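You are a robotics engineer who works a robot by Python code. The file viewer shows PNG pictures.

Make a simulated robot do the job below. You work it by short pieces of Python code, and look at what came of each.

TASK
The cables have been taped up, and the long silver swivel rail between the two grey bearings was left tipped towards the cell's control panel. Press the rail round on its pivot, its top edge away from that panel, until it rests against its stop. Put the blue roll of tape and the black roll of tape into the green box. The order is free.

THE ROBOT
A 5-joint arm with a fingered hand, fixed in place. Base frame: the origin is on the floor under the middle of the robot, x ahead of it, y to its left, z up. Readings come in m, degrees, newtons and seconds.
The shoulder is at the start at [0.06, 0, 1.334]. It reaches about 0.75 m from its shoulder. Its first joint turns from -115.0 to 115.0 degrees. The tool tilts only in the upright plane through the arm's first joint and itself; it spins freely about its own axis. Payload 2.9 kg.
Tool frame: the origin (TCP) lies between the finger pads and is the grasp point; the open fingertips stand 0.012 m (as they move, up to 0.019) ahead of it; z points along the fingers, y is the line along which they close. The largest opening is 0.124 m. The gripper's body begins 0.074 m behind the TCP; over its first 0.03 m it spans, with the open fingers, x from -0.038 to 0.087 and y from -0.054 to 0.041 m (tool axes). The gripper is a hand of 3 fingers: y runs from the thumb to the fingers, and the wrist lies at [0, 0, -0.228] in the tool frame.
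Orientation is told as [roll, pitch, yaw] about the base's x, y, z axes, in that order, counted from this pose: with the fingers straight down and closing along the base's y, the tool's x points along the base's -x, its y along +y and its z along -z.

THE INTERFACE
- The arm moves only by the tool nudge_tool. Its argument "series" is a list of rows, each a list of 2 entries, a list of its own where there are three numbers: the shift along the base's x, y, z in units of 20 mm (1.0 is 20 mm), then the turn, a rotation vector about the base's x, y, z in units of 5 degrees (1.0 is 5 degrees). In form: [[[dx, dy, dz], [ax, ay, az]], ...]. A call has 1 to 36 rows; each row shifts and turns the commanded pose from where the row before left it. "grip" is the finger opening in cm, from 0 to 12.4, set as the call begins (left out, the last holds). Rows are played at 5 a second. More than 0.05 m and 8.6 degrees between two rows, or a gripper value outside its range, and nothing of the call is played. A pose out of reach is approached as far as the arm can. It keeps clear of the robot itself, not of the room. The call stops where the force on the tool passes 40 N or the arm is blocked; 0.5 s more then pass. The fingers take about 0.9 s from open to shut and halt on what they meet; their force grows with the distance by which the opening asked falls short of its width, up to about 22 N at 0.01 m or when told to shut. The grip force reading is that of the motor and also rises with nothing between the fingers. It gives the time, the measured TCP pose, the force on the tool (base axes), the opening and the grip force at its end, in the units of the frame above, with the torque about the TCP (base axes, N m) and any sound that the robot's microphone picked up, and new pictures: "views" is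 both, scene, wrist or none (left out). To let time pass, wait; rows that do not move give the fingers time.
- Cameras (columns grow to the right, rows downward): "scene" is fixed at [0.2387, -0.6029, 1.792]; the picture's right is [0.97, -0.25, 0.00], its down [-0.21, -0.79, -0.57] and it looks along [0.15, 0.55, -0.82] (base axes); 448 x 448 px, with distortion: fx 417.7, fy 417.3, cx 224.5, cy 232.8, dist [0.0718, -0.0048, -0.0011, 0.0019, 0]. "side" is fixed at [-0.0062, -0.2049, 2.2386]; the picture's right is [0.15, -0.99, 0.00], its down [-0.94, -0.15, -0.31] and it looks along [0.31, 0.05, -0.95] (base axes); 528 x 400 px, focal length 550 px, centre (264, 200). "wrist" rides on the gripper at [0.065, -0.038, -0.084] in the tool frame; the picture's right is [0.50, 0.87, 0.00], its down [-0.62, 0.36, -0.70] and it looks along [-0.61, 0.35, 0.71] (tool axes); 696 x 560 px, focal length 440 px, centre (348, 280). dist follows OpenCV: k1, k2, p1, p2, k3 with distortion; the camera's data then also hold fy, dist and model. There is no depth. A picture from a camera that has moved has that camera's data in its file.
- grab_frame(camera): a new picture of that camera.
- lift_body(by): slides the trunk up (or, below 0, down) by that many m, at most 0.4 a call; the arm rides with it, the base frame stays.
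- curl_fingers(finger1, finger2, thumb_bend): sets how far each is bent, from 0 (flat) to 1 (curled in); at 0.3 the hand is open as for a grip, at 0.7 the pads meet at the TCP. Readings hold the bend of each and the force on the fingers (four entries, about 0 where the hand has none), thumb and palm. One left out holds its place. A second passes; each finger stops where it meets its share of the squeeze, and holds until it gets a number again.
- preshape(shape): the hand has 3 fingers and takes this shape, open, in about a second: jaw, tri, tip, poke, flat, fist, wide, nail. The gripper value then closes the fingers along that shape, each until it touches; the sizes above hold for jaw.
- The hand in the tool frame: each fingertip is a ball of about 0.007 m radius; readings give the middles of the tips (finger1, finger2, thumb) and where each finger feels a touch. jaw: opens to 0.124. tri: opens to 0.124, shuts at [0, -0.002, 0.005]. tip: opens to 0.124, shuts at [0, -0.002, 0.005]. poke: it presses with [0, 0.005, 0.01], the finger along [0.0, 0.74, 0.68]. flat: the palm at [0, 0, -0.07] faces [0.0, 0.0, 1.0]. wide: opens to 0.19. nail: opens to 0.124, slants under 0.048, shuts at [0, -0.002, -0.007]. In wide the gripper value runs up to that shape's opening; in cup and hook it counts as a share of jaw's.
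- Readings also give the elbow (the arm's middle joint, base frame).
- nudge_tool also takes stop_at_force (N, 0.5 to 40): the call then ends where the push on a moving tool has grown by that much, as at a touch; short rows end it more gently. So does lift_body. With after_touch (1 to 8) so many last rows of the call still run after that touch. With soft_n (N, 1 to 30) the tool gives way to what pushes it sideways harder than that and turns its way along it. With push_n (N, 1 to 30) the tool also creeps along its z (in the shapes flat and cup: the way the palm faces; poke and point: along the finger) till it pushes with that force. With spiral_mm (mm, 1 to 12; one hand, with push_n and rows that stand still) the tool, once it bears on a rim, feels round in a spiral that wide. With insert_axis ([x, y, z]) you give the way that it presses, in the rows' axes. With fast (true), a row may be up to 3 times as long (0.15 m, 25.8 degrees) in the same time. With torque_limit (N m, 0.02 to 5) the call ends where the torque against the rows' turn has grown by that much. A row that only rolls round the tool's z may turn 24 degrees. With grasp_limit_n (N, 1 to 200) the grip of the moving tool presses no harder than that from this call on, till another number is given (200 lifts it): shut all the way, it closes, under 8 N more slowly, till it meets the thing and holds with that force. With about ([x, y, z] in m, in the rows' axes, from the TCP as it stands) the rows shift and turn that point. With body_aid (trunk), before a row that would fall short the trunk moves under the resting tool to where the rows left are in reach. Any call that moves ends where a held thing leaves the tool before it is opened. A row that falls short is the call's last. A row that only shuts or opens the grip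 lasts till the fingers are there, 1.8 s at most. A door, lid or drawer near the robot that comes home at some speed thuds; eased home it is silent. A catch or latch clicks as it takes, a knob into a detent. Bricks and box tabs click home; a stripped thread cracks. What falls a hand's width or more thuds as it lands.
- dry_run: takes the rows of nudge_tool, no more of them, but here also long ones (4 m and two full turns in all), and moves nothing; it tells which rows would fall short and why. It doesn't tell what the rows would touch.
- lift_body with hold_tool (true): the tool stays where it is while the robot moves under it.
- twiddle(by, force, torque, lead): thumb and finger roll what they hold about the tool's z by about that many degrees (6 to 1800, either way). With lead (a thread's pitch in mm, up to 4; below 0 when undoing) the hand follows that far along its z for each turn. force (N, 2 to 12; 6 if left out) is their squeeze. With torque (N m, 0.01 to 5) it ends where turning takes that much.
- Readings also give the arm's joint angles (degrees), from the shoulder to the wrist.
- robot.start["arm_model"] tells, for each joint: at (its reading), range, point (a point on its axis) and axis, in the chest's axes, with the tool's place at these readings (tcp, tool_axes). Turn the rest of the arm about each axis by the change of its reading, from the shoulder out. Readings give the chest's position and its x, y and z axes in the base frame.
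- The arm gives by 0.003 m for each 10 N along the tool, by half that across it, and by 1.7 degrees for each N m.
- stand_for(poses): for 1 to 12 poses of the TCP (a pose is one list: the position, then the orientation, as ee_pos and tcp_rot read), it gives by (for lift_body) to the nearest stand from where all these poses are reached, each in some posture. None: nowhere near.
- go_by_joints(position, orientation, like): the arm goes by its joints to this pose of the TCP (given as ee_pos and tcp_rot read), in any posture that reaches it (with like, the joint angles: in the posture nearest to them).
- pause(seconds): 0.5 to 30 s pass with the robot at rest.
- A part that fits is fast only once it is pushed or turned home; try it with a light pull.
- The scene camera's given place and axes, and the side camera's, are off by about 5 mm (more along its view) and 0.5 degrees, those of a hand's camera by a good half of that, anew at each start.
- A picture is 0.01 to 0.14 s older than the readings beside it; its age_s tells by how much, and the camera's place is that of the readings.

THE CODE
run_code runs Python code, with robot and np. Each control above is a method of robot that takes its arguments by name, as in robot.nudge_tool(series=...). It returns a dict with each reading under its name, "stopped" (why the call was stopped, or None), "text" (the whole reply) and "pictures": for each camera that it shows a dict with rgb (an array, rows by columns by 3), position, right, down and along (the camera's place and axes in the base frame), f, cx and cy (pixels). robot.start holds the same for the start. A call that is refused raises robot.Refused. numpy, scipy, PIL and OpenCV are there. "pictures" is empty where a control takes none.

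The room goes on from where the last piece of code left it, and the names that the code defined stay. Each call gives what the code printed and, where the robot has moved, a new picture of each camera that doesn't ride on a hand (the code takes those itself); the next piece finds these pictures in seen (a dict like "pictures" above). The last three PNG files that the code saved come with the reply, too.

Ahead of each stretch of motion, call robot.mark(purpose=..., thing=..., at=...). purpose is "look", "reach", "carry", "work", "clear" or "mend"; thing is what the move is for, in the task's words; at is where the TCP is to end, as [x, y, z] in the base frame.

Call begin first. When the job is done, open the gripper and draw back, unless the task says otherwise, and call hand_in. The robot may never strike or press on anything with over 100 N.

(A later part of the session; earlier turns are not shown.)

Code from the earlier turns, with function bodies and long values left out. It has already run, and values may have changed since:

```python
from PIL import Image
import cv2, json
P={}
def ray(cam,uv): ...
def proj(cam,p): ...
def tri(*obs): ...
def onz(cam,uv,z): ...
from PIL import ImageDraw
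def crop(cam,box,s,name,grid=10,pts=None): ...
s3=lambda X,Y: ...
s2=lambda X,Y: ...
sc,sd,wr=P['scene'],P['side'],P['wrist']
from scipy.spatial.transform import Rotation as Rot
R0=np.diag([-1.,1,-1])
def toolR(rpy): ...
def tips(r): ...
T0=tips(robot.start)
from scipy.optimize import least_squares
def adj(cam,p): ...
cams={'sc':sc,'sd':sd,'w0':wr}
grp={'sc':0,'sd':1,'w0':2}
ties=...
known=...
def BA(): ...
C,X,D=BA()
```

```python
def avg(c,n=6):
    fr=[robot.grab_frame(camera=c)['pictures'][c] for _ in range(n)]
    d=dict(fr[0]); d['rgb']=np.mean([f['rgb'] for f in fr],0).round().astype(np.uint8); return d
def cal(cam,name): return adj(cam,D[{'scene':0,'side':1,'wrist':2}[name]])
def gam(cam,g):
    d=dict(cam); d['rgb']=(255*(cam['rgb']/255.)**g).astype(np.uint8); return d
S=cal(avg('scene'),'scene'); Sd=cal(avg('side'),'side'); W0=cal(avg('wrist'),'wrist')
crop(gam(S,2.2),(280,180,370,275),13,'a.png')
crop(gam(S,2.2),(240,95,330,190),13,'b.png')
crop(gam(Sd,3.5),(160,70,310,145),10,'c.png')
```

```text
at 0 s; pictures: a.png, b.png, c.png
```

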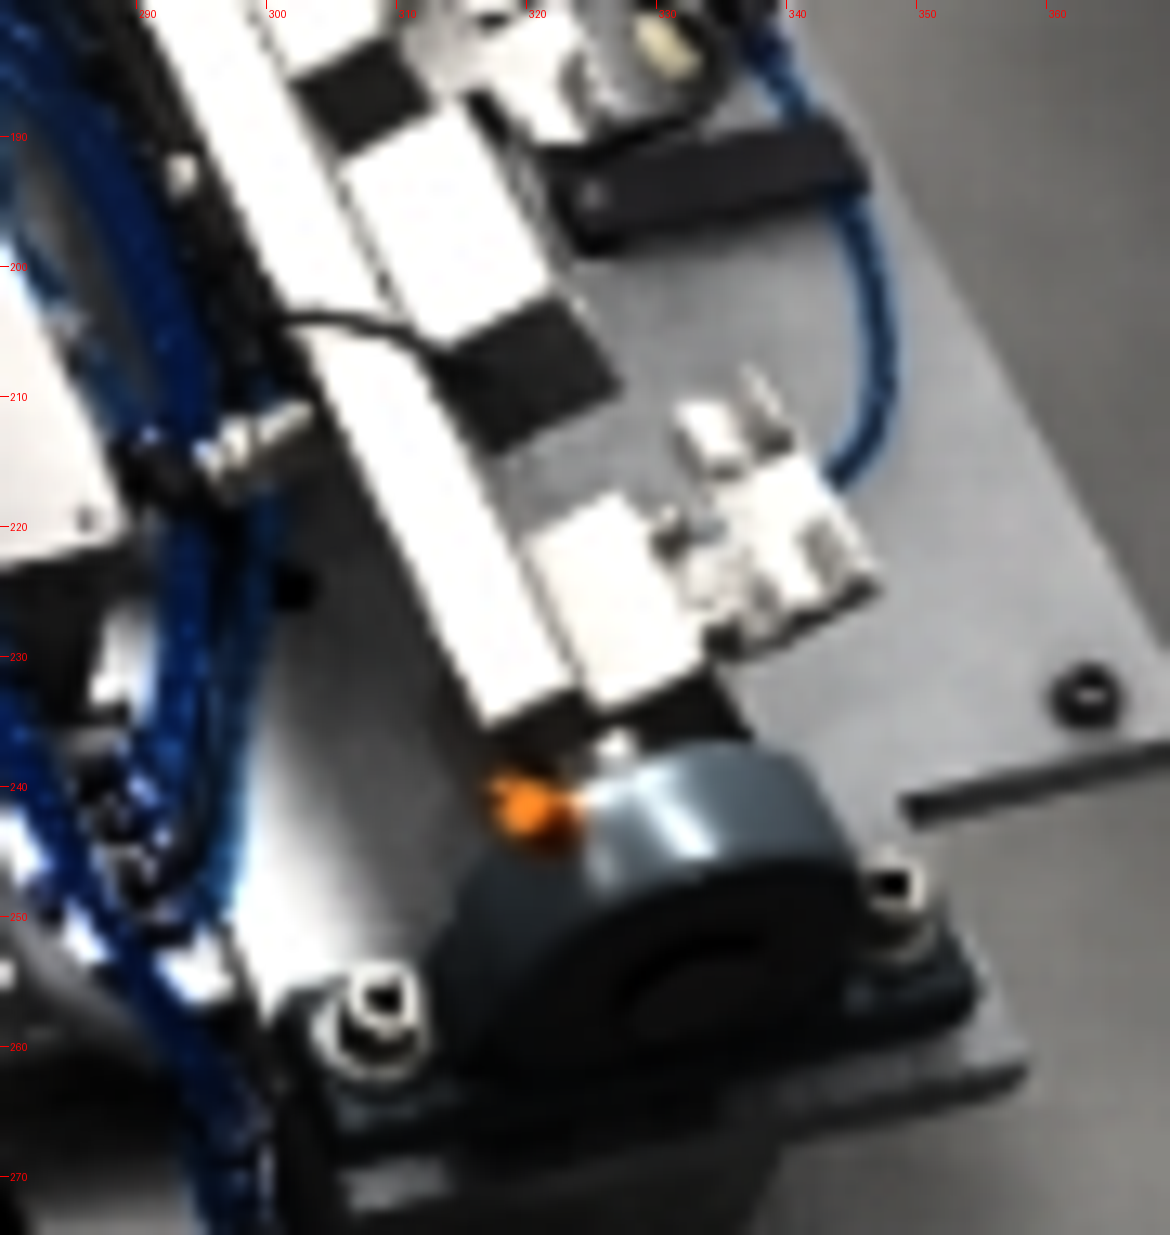

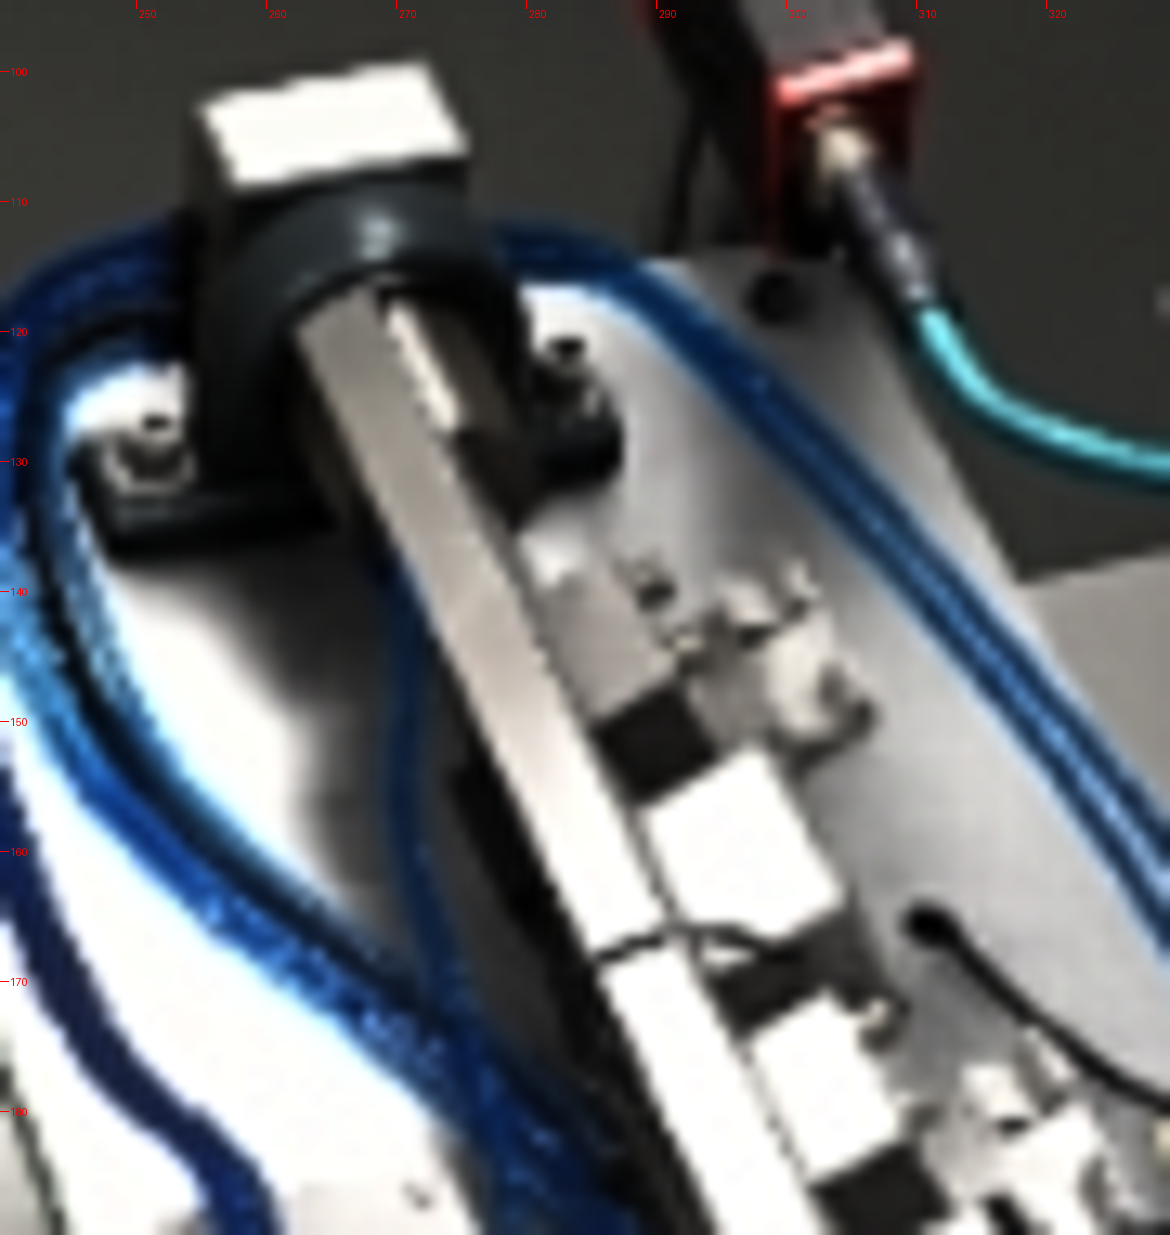

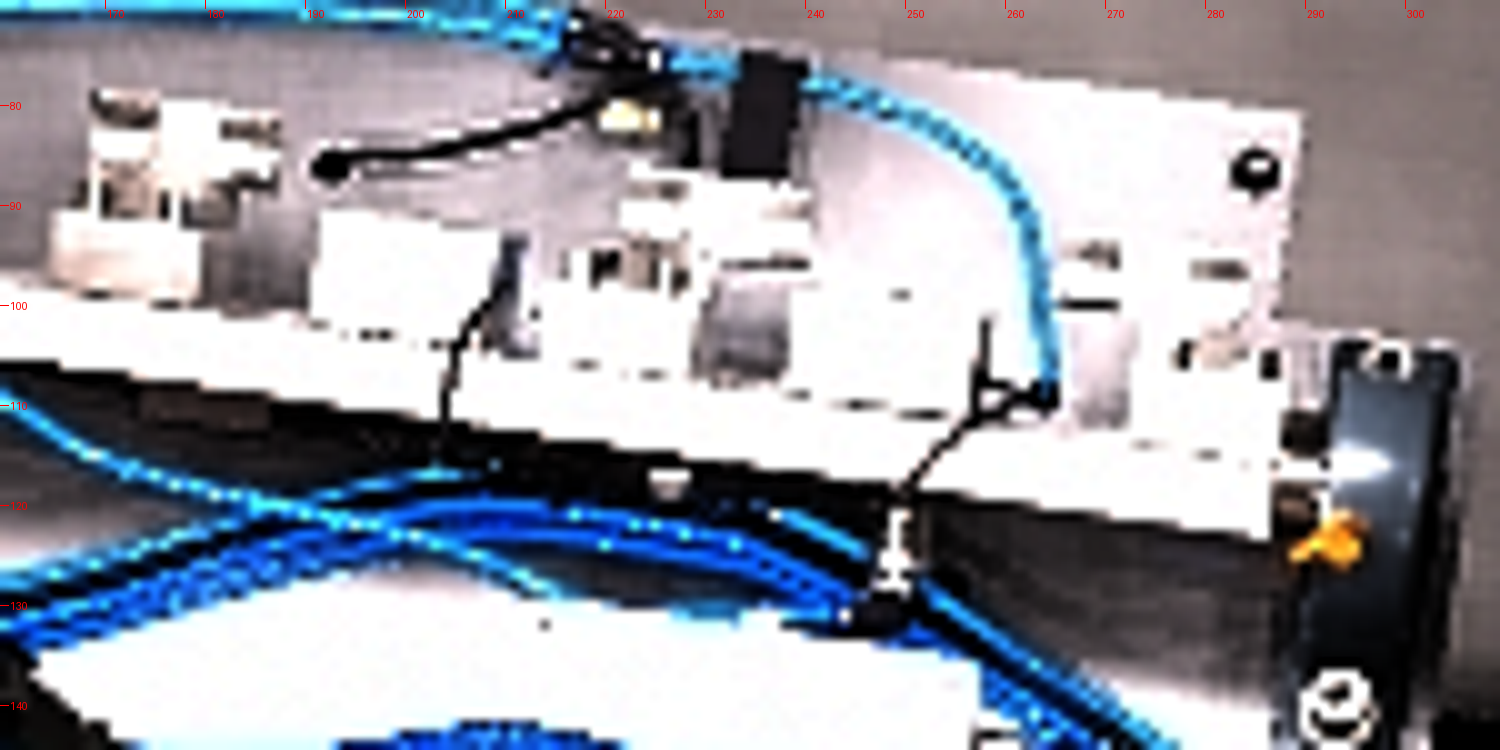

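```python
print('near end front top',tri((S,(316.8,235.3)),(Sd,(286.3,123.5))))
print('near end back top',tri((S,(323.4,232.3)),(Sd,(287.3,115.7))))
print('far end front top',tri((S,(262.2,119.6)),(W0,(339.5,278.5))))
print('far end back top',tri((S,(267.8,116.6)),(W0,(332.5,295))))
print('blockB far back top',tri((S,(297.5,152)),(Sd,(191.7,90.3)),(W0,(171,260))))
print('blockB far front top',tri((S,(289.3,156.5)),(Sd,(190.5,101.5)),(W0,(180.5,235))))
print('blockA far back top',tri((S,(285,136.7)),(Sd,(165,90.2)),(W0,(246,276))))
print('blockA near back top',tri((S,(291,146)),(Sd,(179.5,92.3)),(W0,(208,261))))
print('blockA near front top',tri((S,(285.3,149.7)),(Sd,(179.3,100)),(W0,(213,249))))
print('grip A tip',tri((Sd,(168.5,78.5)),(W0,(233,294))), tri((Sd,(187.3,80.8)),(W0,(189,277))))
print('dark bar tip',tri((S,(346.3,193.5)),(Sd,(240.2,75.5))), tri((S,(343.5,188.7)),(Sd,(233.5,74.5))))
print('far right bolt', onz(S,(283,121.2),1.043))
def ony(cam,uv,y):
    o,d=ray(cam,uv);return (o+d*(y-o[1])/d[1]).round(4)
for uv in [(313.6,206.3),(322,202.2),(327.2,209),(318,214.3)]: print('blkD',ony(S,uv,-0.088))
for uv in [(325.8,234),(334,230.3),(337.5,236)]: print('blkE',ony(S,uv,-0.172))
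crop(gam(W0,1.0),(180,190,410,340),6,'a.png',grid=20)
crop(gam(W0,2.5),(80,160,280,310),7,'b.png',grid=20)
crop(gam(S,.6),(280,180,370,275),13,'c.png')
```

```text
near end front top (array([ 0.558 , -0.174 ,  1.0834]), [array([-0.1,  0.1]), array([ 0. , -0.1])])
near end back top (array([ 0.5729, -0.1737,  1.09  ]), [array([ 0.6, -0.3]), array([-0.1,  0.6])])
far end front top (array([0.5574, 0.1935, 1.0866]), [array([-0.1,  0.2]), array([0. , 0.7])])
far end back top (array([0.5726, 0.1945, 1.0932]), [array([ 0.1, -0.1]), array([-0. , -0.4])])
blockB far back top (array([0.6004, 0.0545, 1.0957]), [array([ 0.3, -0.3]), array([0.2, 0.5]), array([0.6, 0.3])])
blockB far front top (array([0.5792, 0.0541, 1.0852]), [array([-0.6,  0.2]), array([ 0.4, -0.5]), array([0.6, 0.4])])
blockA far back top (array([0.5932, 0.1176, 1.0897]), [array([ 0.6, -0.3]), array([0.1, 0.8]), array([0.4, 0.4])])
blockA near back top (array([0.5949, 0.0832, 1.0884]), [array([-0. ,  0.2]), array([0.3, 0.4]), array([0.6, 1.7])])
blockA near front top (array([0.5803, 0.0816, 1.0831]), [array([-0.1, -0.3]), array([ 0.2, -0.6]), array([ 0.3, -1.9])])
grip A tip (array([0.6311, 0.1178, 1.0812]), [array([0.5, 0.2]), array([0.9, 0.8])]) (array([0.6351, 0.0744, 1.0758]), [array([0.2, 0.2]), array([0.5, 0.5])])
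dark bar tip (array([ 0.7013, -0.0396,  1.0208]), [array([ 0., -0.]), array([-0.,  0.])]) (array([ 0.7024, -0.0222,  1.0189]), [array([ 0.1, -0. ]), array([-0. ,  0.1])])
far right bolt [0.6296 0.2226 1.043 ]
blkD [ 0.5892 -0.088   1.0658]
blkD [ 0.6073 -0.088   1.0746]
blkD [ 0.6265 -0.088   1.044 ]
blkD [ 0.6069 -0.088   1.0307]
blkE [ 0.5803 -0.172   1.0775]
blkE [ 0.5969 -0.172   1.085 ]
blkE [ 0.6111 -0.172   1.0588]
at 0 s; pictures: a.png, b.png, c.png
```

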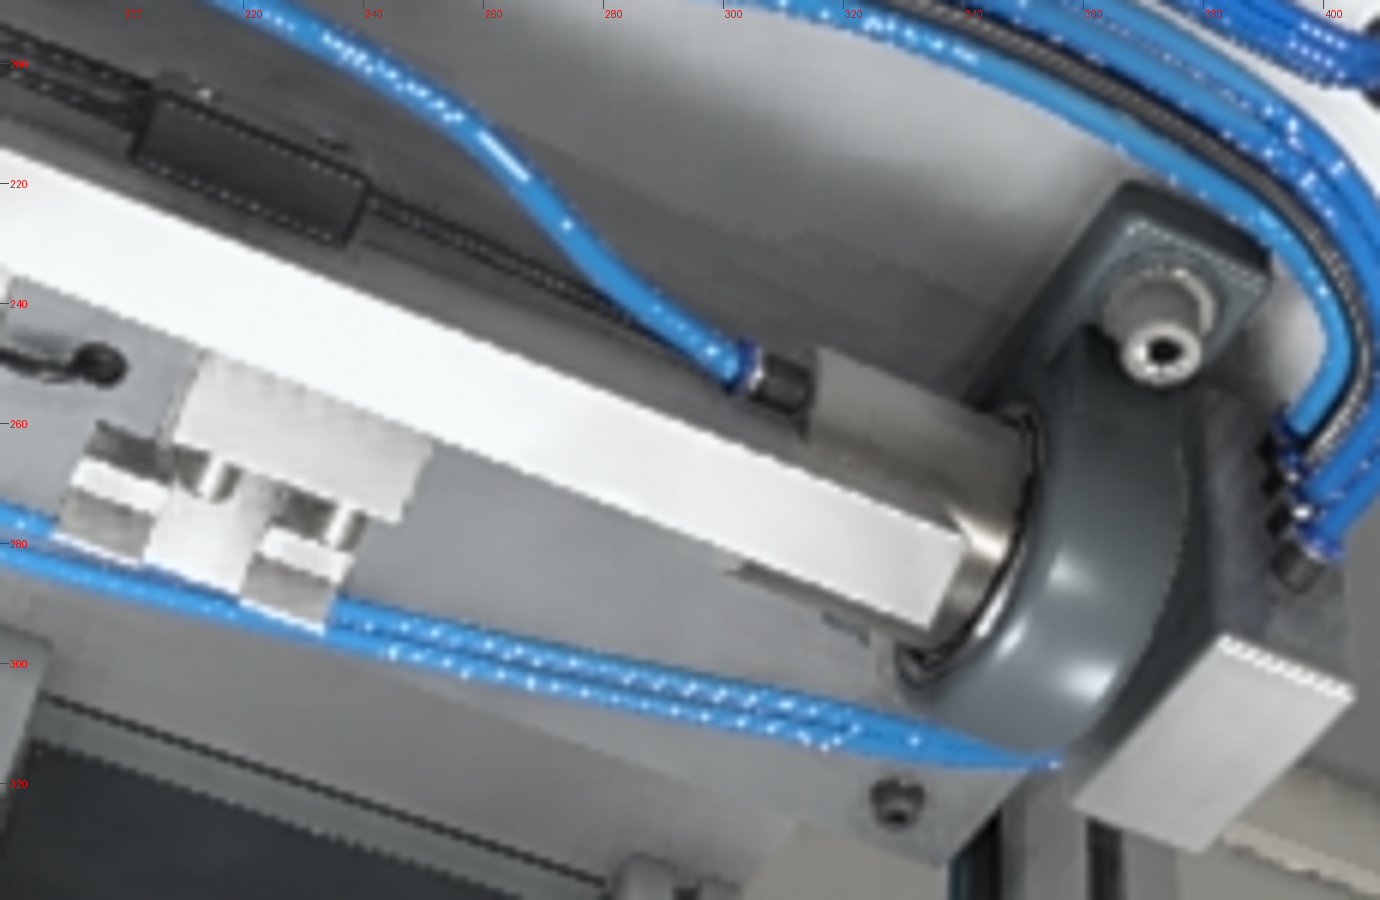

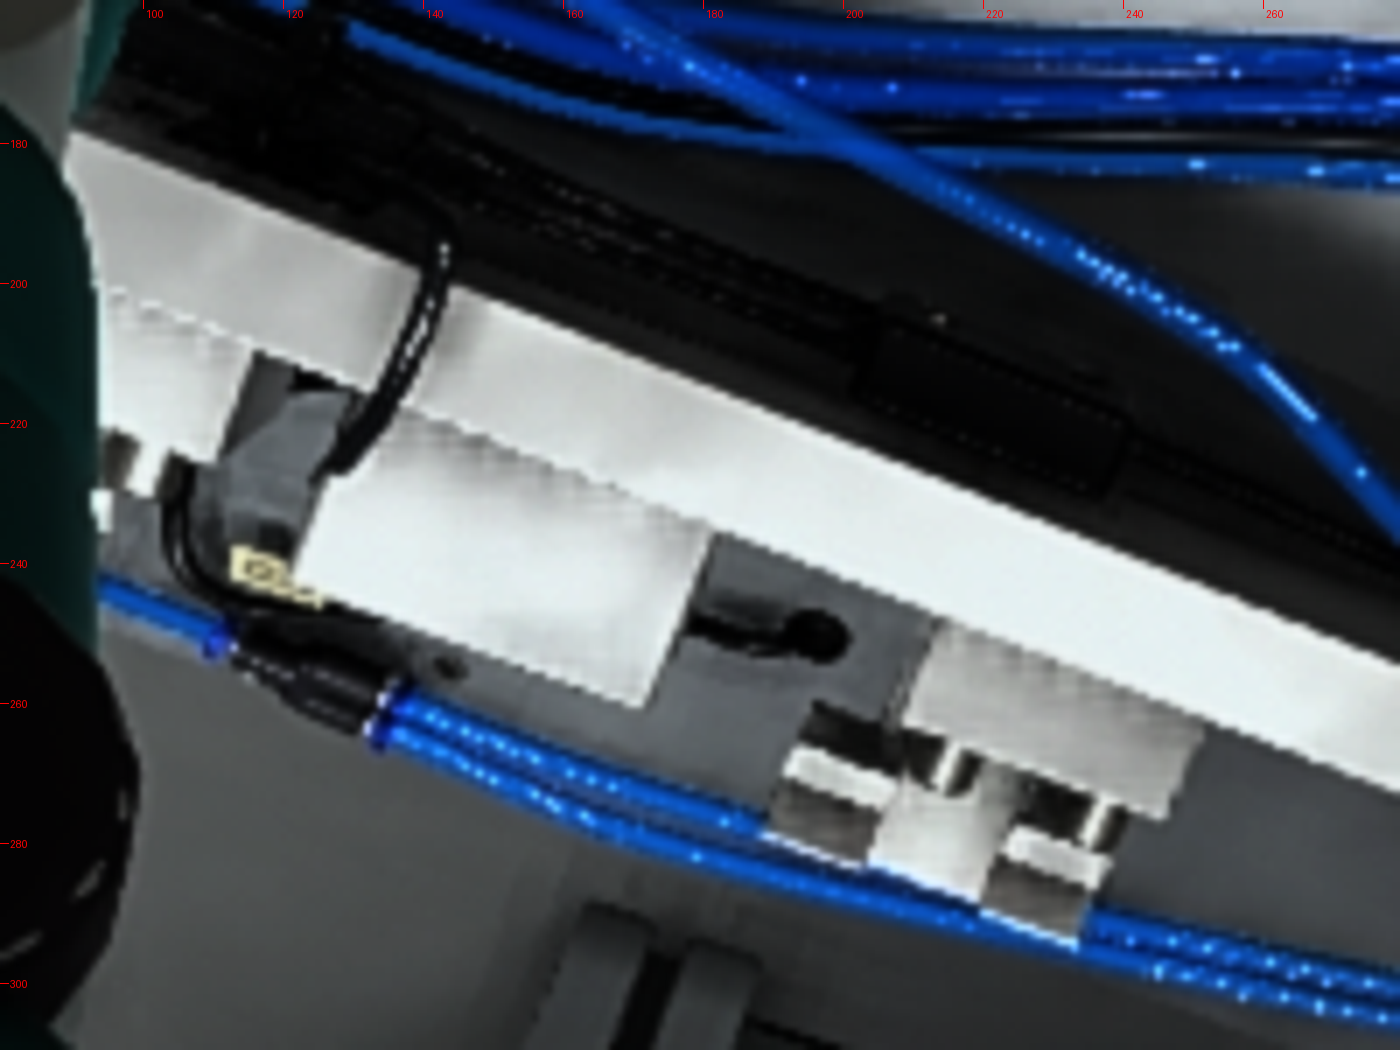

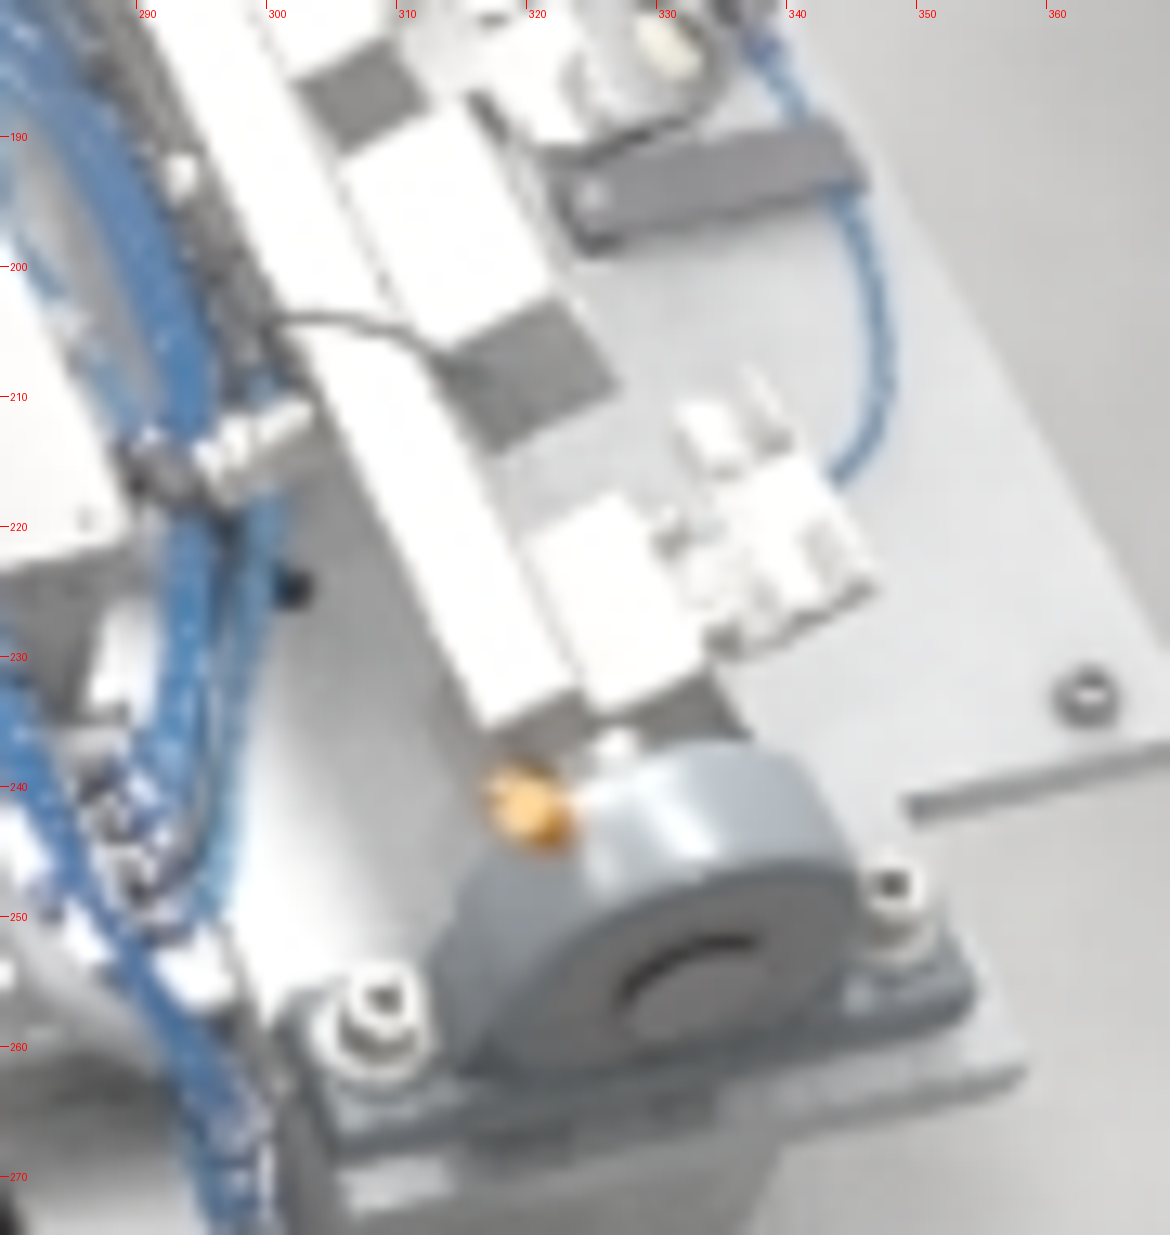

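```python
print('shaft',ony(S,(333,256.5),-0.208))
print('yellow',tri((S,(305.5,13.3)),(Sd,(320.5,68.5))),tri((S,(342,9)),(Sd,(323,55))))
print('beam end',ony(S,(368,114),-0.03),ony(S,(386.5,110.5),-0.03))
for n,uvs in {'blue':[(233.2,338.5),(259.7,337.5)],'black':[(255.3,386.5),(284.4,386)]}.items():
    a,b=[onz(S,u,.865) for u in uvs]; print(n,np.linalg.norm(a-b))
print('chain',tri((S,s3(938,1098)),(Sd,s3(1088,535))), tri((S,s3(868,872)),(Sd,s3(918,515))))
print('table edge',onz(Sd,(285,241.5),.846),onz(Sd,(336,248.7),.846),onz(S,(220,322),.846))
poses=[[0.3887,-0.2707,0.872,0,0,0],[0.4066,-0.3861,0.872,0,0,0],[0.4066,-0.3861,0.93,0,0,0],[0.429,0.127,0.96,0,0,30],[0.429,0.127,1.02,0,0,30]]
print(robot.stand_for(poses=poses)['text'])
print(robot.stand_for(poses=poses[1:2])['text'])
```

```text
shaft [ 0.5896 -0.208   1.0406]
yellow (array([ 0.417 , -0.2219,  1.5755]), [array([-8.3,  5.5]), array([ 1.7, -6.4])]) (array([ 0.4478, -0.2244,  1.5729]), [array([-14.8,   9.2]), array([  3.5, -10.6])])
beam end [ 0.688  -0.03    1.2524] [ 0.7271 -0.03    1.2523]
blue 0.061239529717332104
black 0.06264902233874046
chain (array([ 0.5   , -0.3829,  0.9362]), [array([ 3.8, -2.7]), array([0.4, 3.8])]) (array([ 0.4873, -0.236 ,  0.9862]), [array([-0.5,  0.3]), array([-0. , -0.6])])
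table edge [ 0.3395 -0.2125  0.846 ] [ 0.3411 -0.3454  0.846 ] [ 0.3412 -0.2104  0.846 ]
by: None
by: None
at 0 s; pictures: scene, side
```

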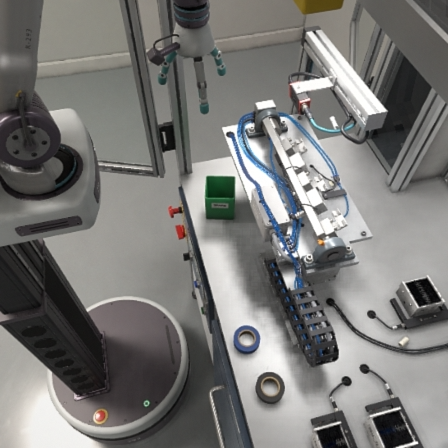

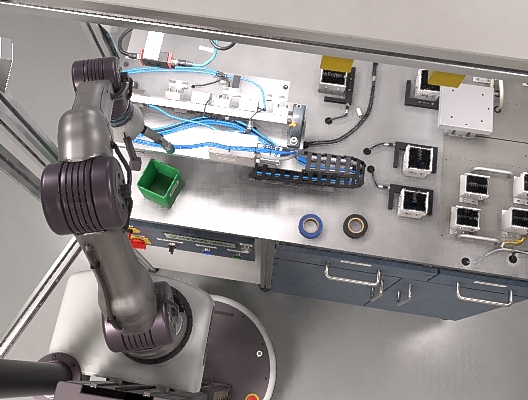

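```python
print('yellow',tri((S,(305.5,13.3)),(Sd,(351,72.5))))
def tiltR(p,tilt,yaw):
    az=np.arctan2(p[1],p[0]-0.06)
    ax=np.array([np.sin(az),-np.cos(az),0])   # +tilt: fingers point outward
    return Rot.from_rotvec(ax*np.radians(tilt))*Rot.from_euler('z',yaw,degrees=True)
p=[0.4066,-0.3861,0.872]
print(tiltR(p,10,0).apply([0,0,-1]))
for t in [0,1,2,3,4,5,7,10]:
    e=tiltR(p,t,0).as_euler('xyz',degrees=True)
    print(t,robot.stand_for(poses=[p+list(e)])['text'])
print(robot.stand_for(poses=[poses[0]])['text'],robot.stand_for(poses=[poses[0]]+poses[3:])['text'])
r=robot.dry_run(series=[[list((np.array(p)-robot.start['ee_pos'])/.02),[0,0,0]]]);print(r['text'])
crop(S,(270,0,448,150),6,'a.png')
crop(Sd,(300,20,500,130),6,'b.png')
```

```text
yellow (array([ 0.3998, -0.2615,  1.5993]), [array([-6.8,  4.5]), array([ 1.3, -4.9])])
[ 0.11599985 -0.12921968 -0.98480775]
0 by: None
1 by: None
2 by: None
3 by: None
4 by: None
5 by: None
7 by: -0.2
10 by: -0.2
by: -0.2 by: -0.2
would fall short: row 1 (row 1: the arm is stretched; short by 0.057 m and 0.0 degrees; the last pose is in reach with the trunk moved by -0.15 m; with body_aid the robot looks for a place from which the rows are in reach)
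fingertips at the last pose, as now bent (base frame): [[0.347, -0.354, 0.867], [0.465, -0.354, 0.867], [0.406, -0.457, 0.867]]
at 0 s; pictures: scene, side, a.png, b.png
```

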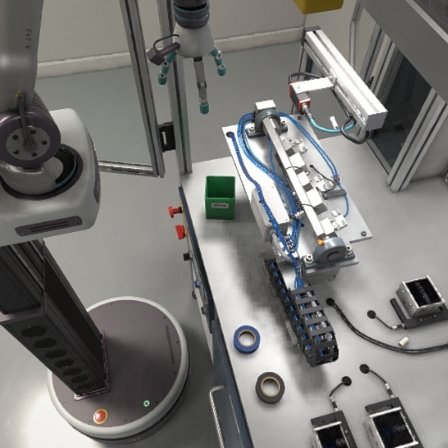

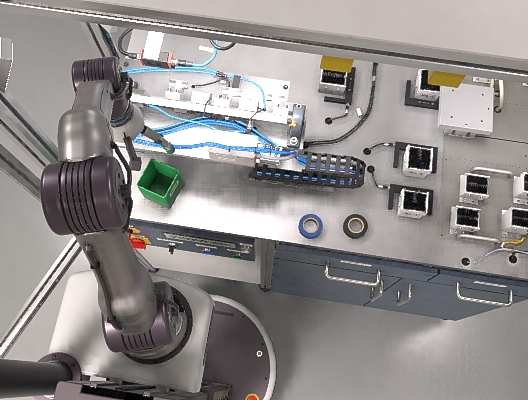

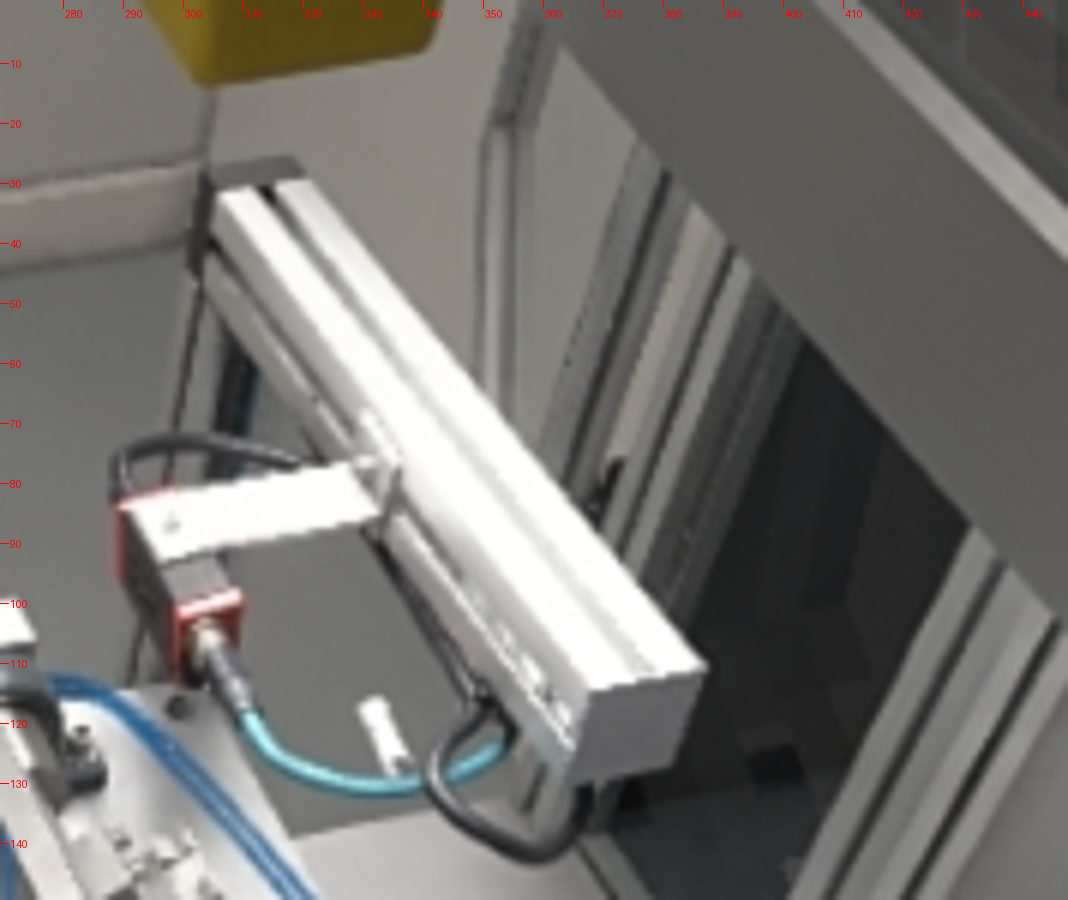

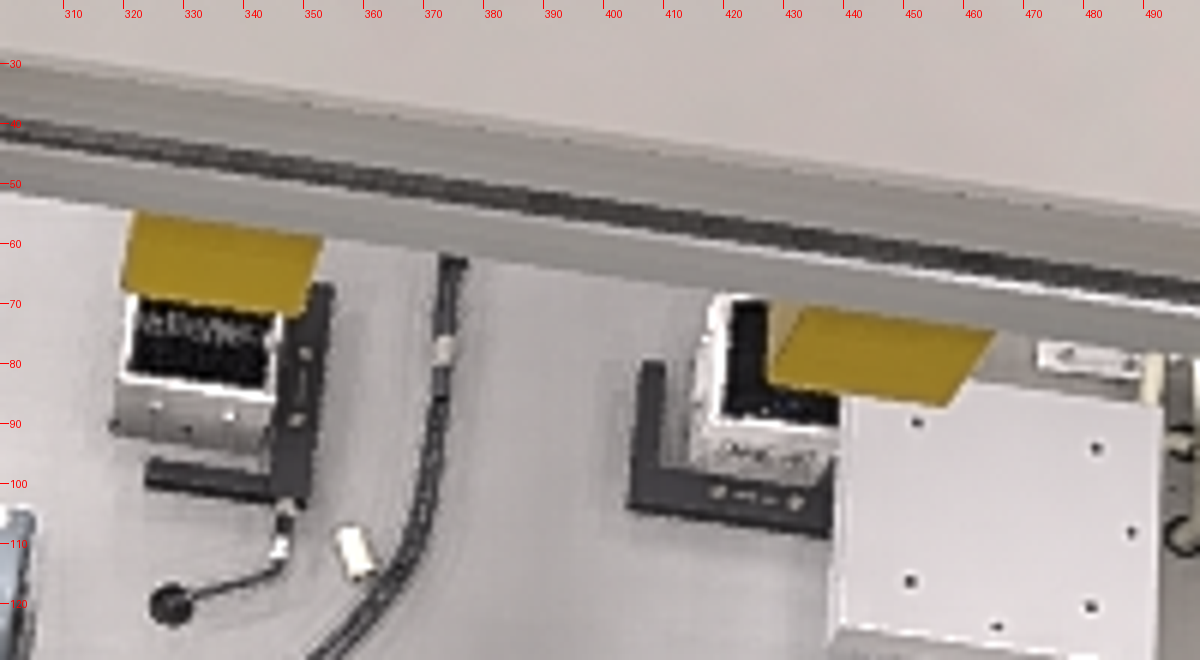

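```python
robot.mark(purpose='reach',thing='blue roll of tape',at=[0.3887,-0.2707,0.872])
r=robot.lift_body(by=-0.21); print(r['text'])
rA=r
W1raw=avg('wrist',3); W1=cal(W1raw,'wrist')
crop(W1,(0,0,696,560),2,'a.png',grid=50,pts=[X[k] for k in X])
```

```text
t: 3.0
ee_pos: [0.3733, 0.0955, 1.0817]
tcp_rot: [-0.1, 0.1, 0.0]
ft_force: [-0.3, -0.6, -0.1]
ft_torque: [-0.01, 0.02, 0.01]
gripper_width: 0.1238
finger_force: 0.2
shape: jaw
bend: [0.3, 0.3, 0.3]
finger forces: [0.1, 0.0, 0.0, 0.0, 0.0, 0.0]
fingertips: [[0.0597, 0.0336, 0.0051], [-0.0597, 0.0343, 0.0049], [0.0001, -0.0684, 0.005]]
joint angles: [-16.8, 16.6, 0.0, 104.4, 0.0, 59.0, -73.2]
elbow: [0.1681, 0.0339, 1.3981]
trunk travel left (down, up): [-0.665, 0.325]
chest position: [0.0007, 0.0019, 1.125]
chest axes: [[1.0, 0.0, -0.0002], [0.0, 1.0, -0.0014], [0.0002, 0.0014, 1.0]]
at 3 s; pictures: scene, side, a.png
```

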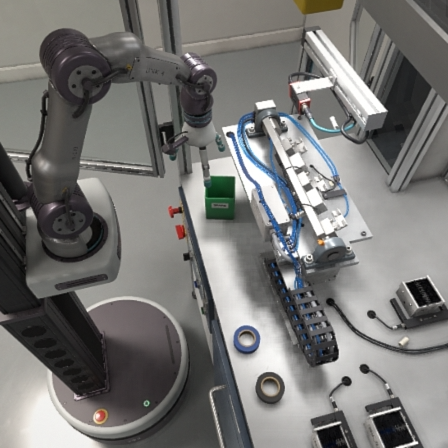

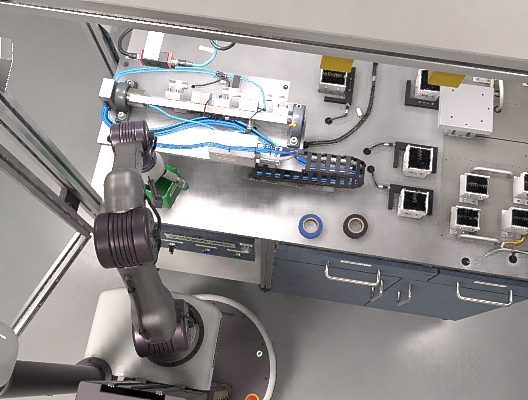

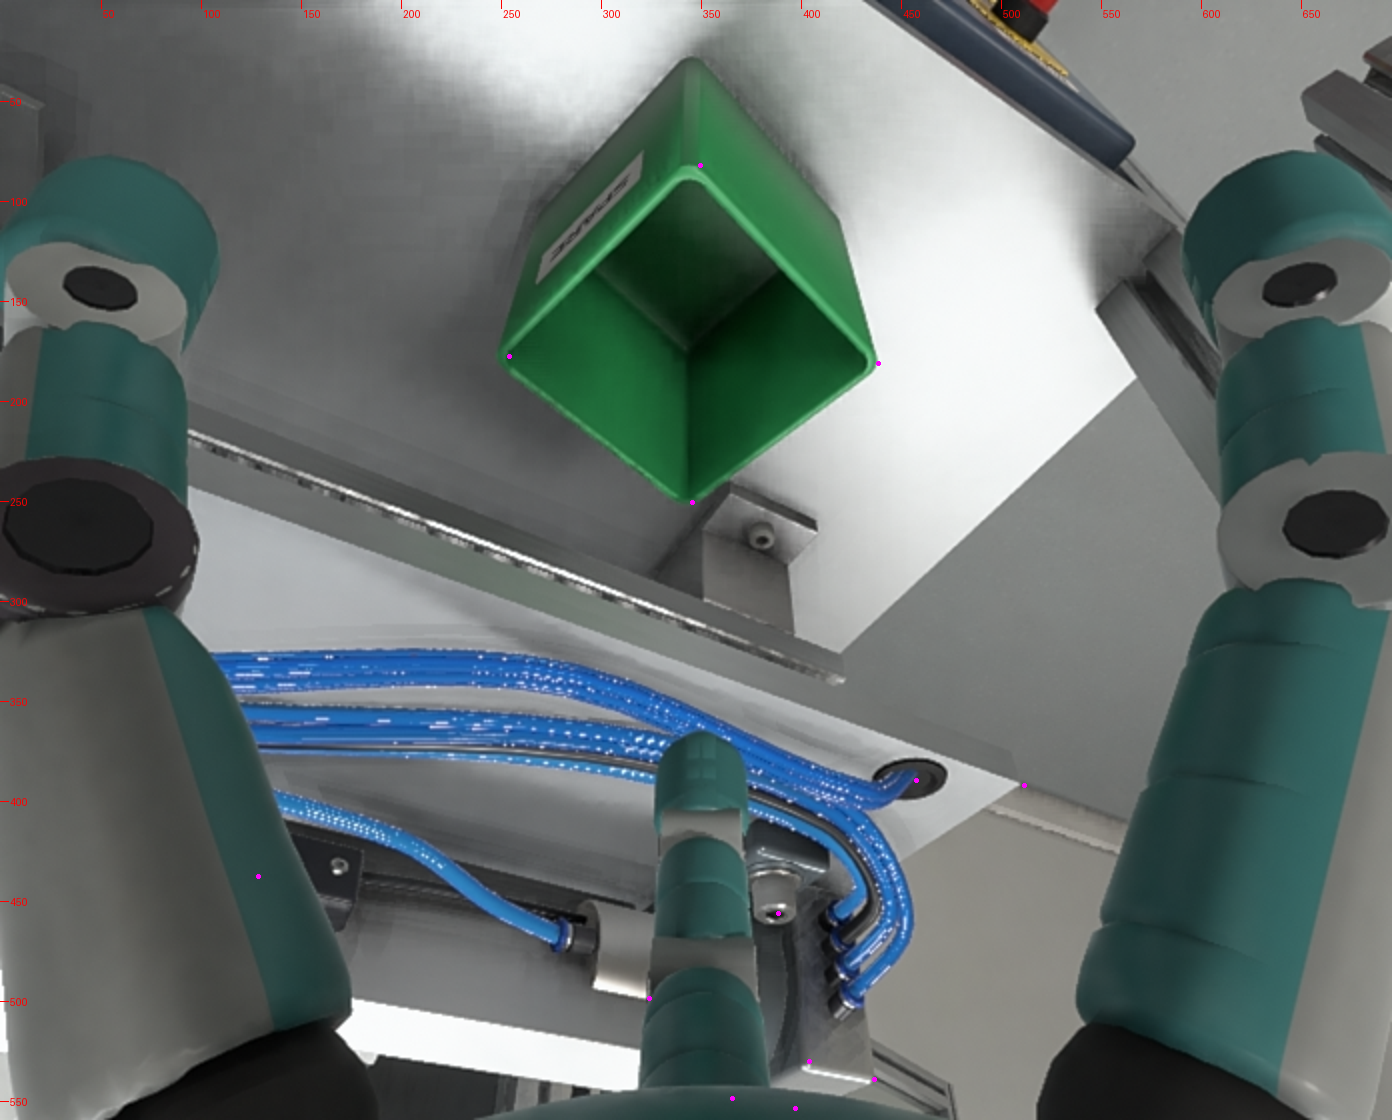

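```python
S1=cal(avg('scene'),'scene'); Sd1=cal(avg('side'),'side')
T1=tips(rA)
crop(W1,(235,15,455,265),5,'a.png',grid=10)
crop(S1,(150,125,260,230),10,'b.png',pts=T1)
crop(W1,(270,360,530,560),5,'c.png',grid=10)
```

```text
at 3 s; pictures: a.png, b.png, c.png
```

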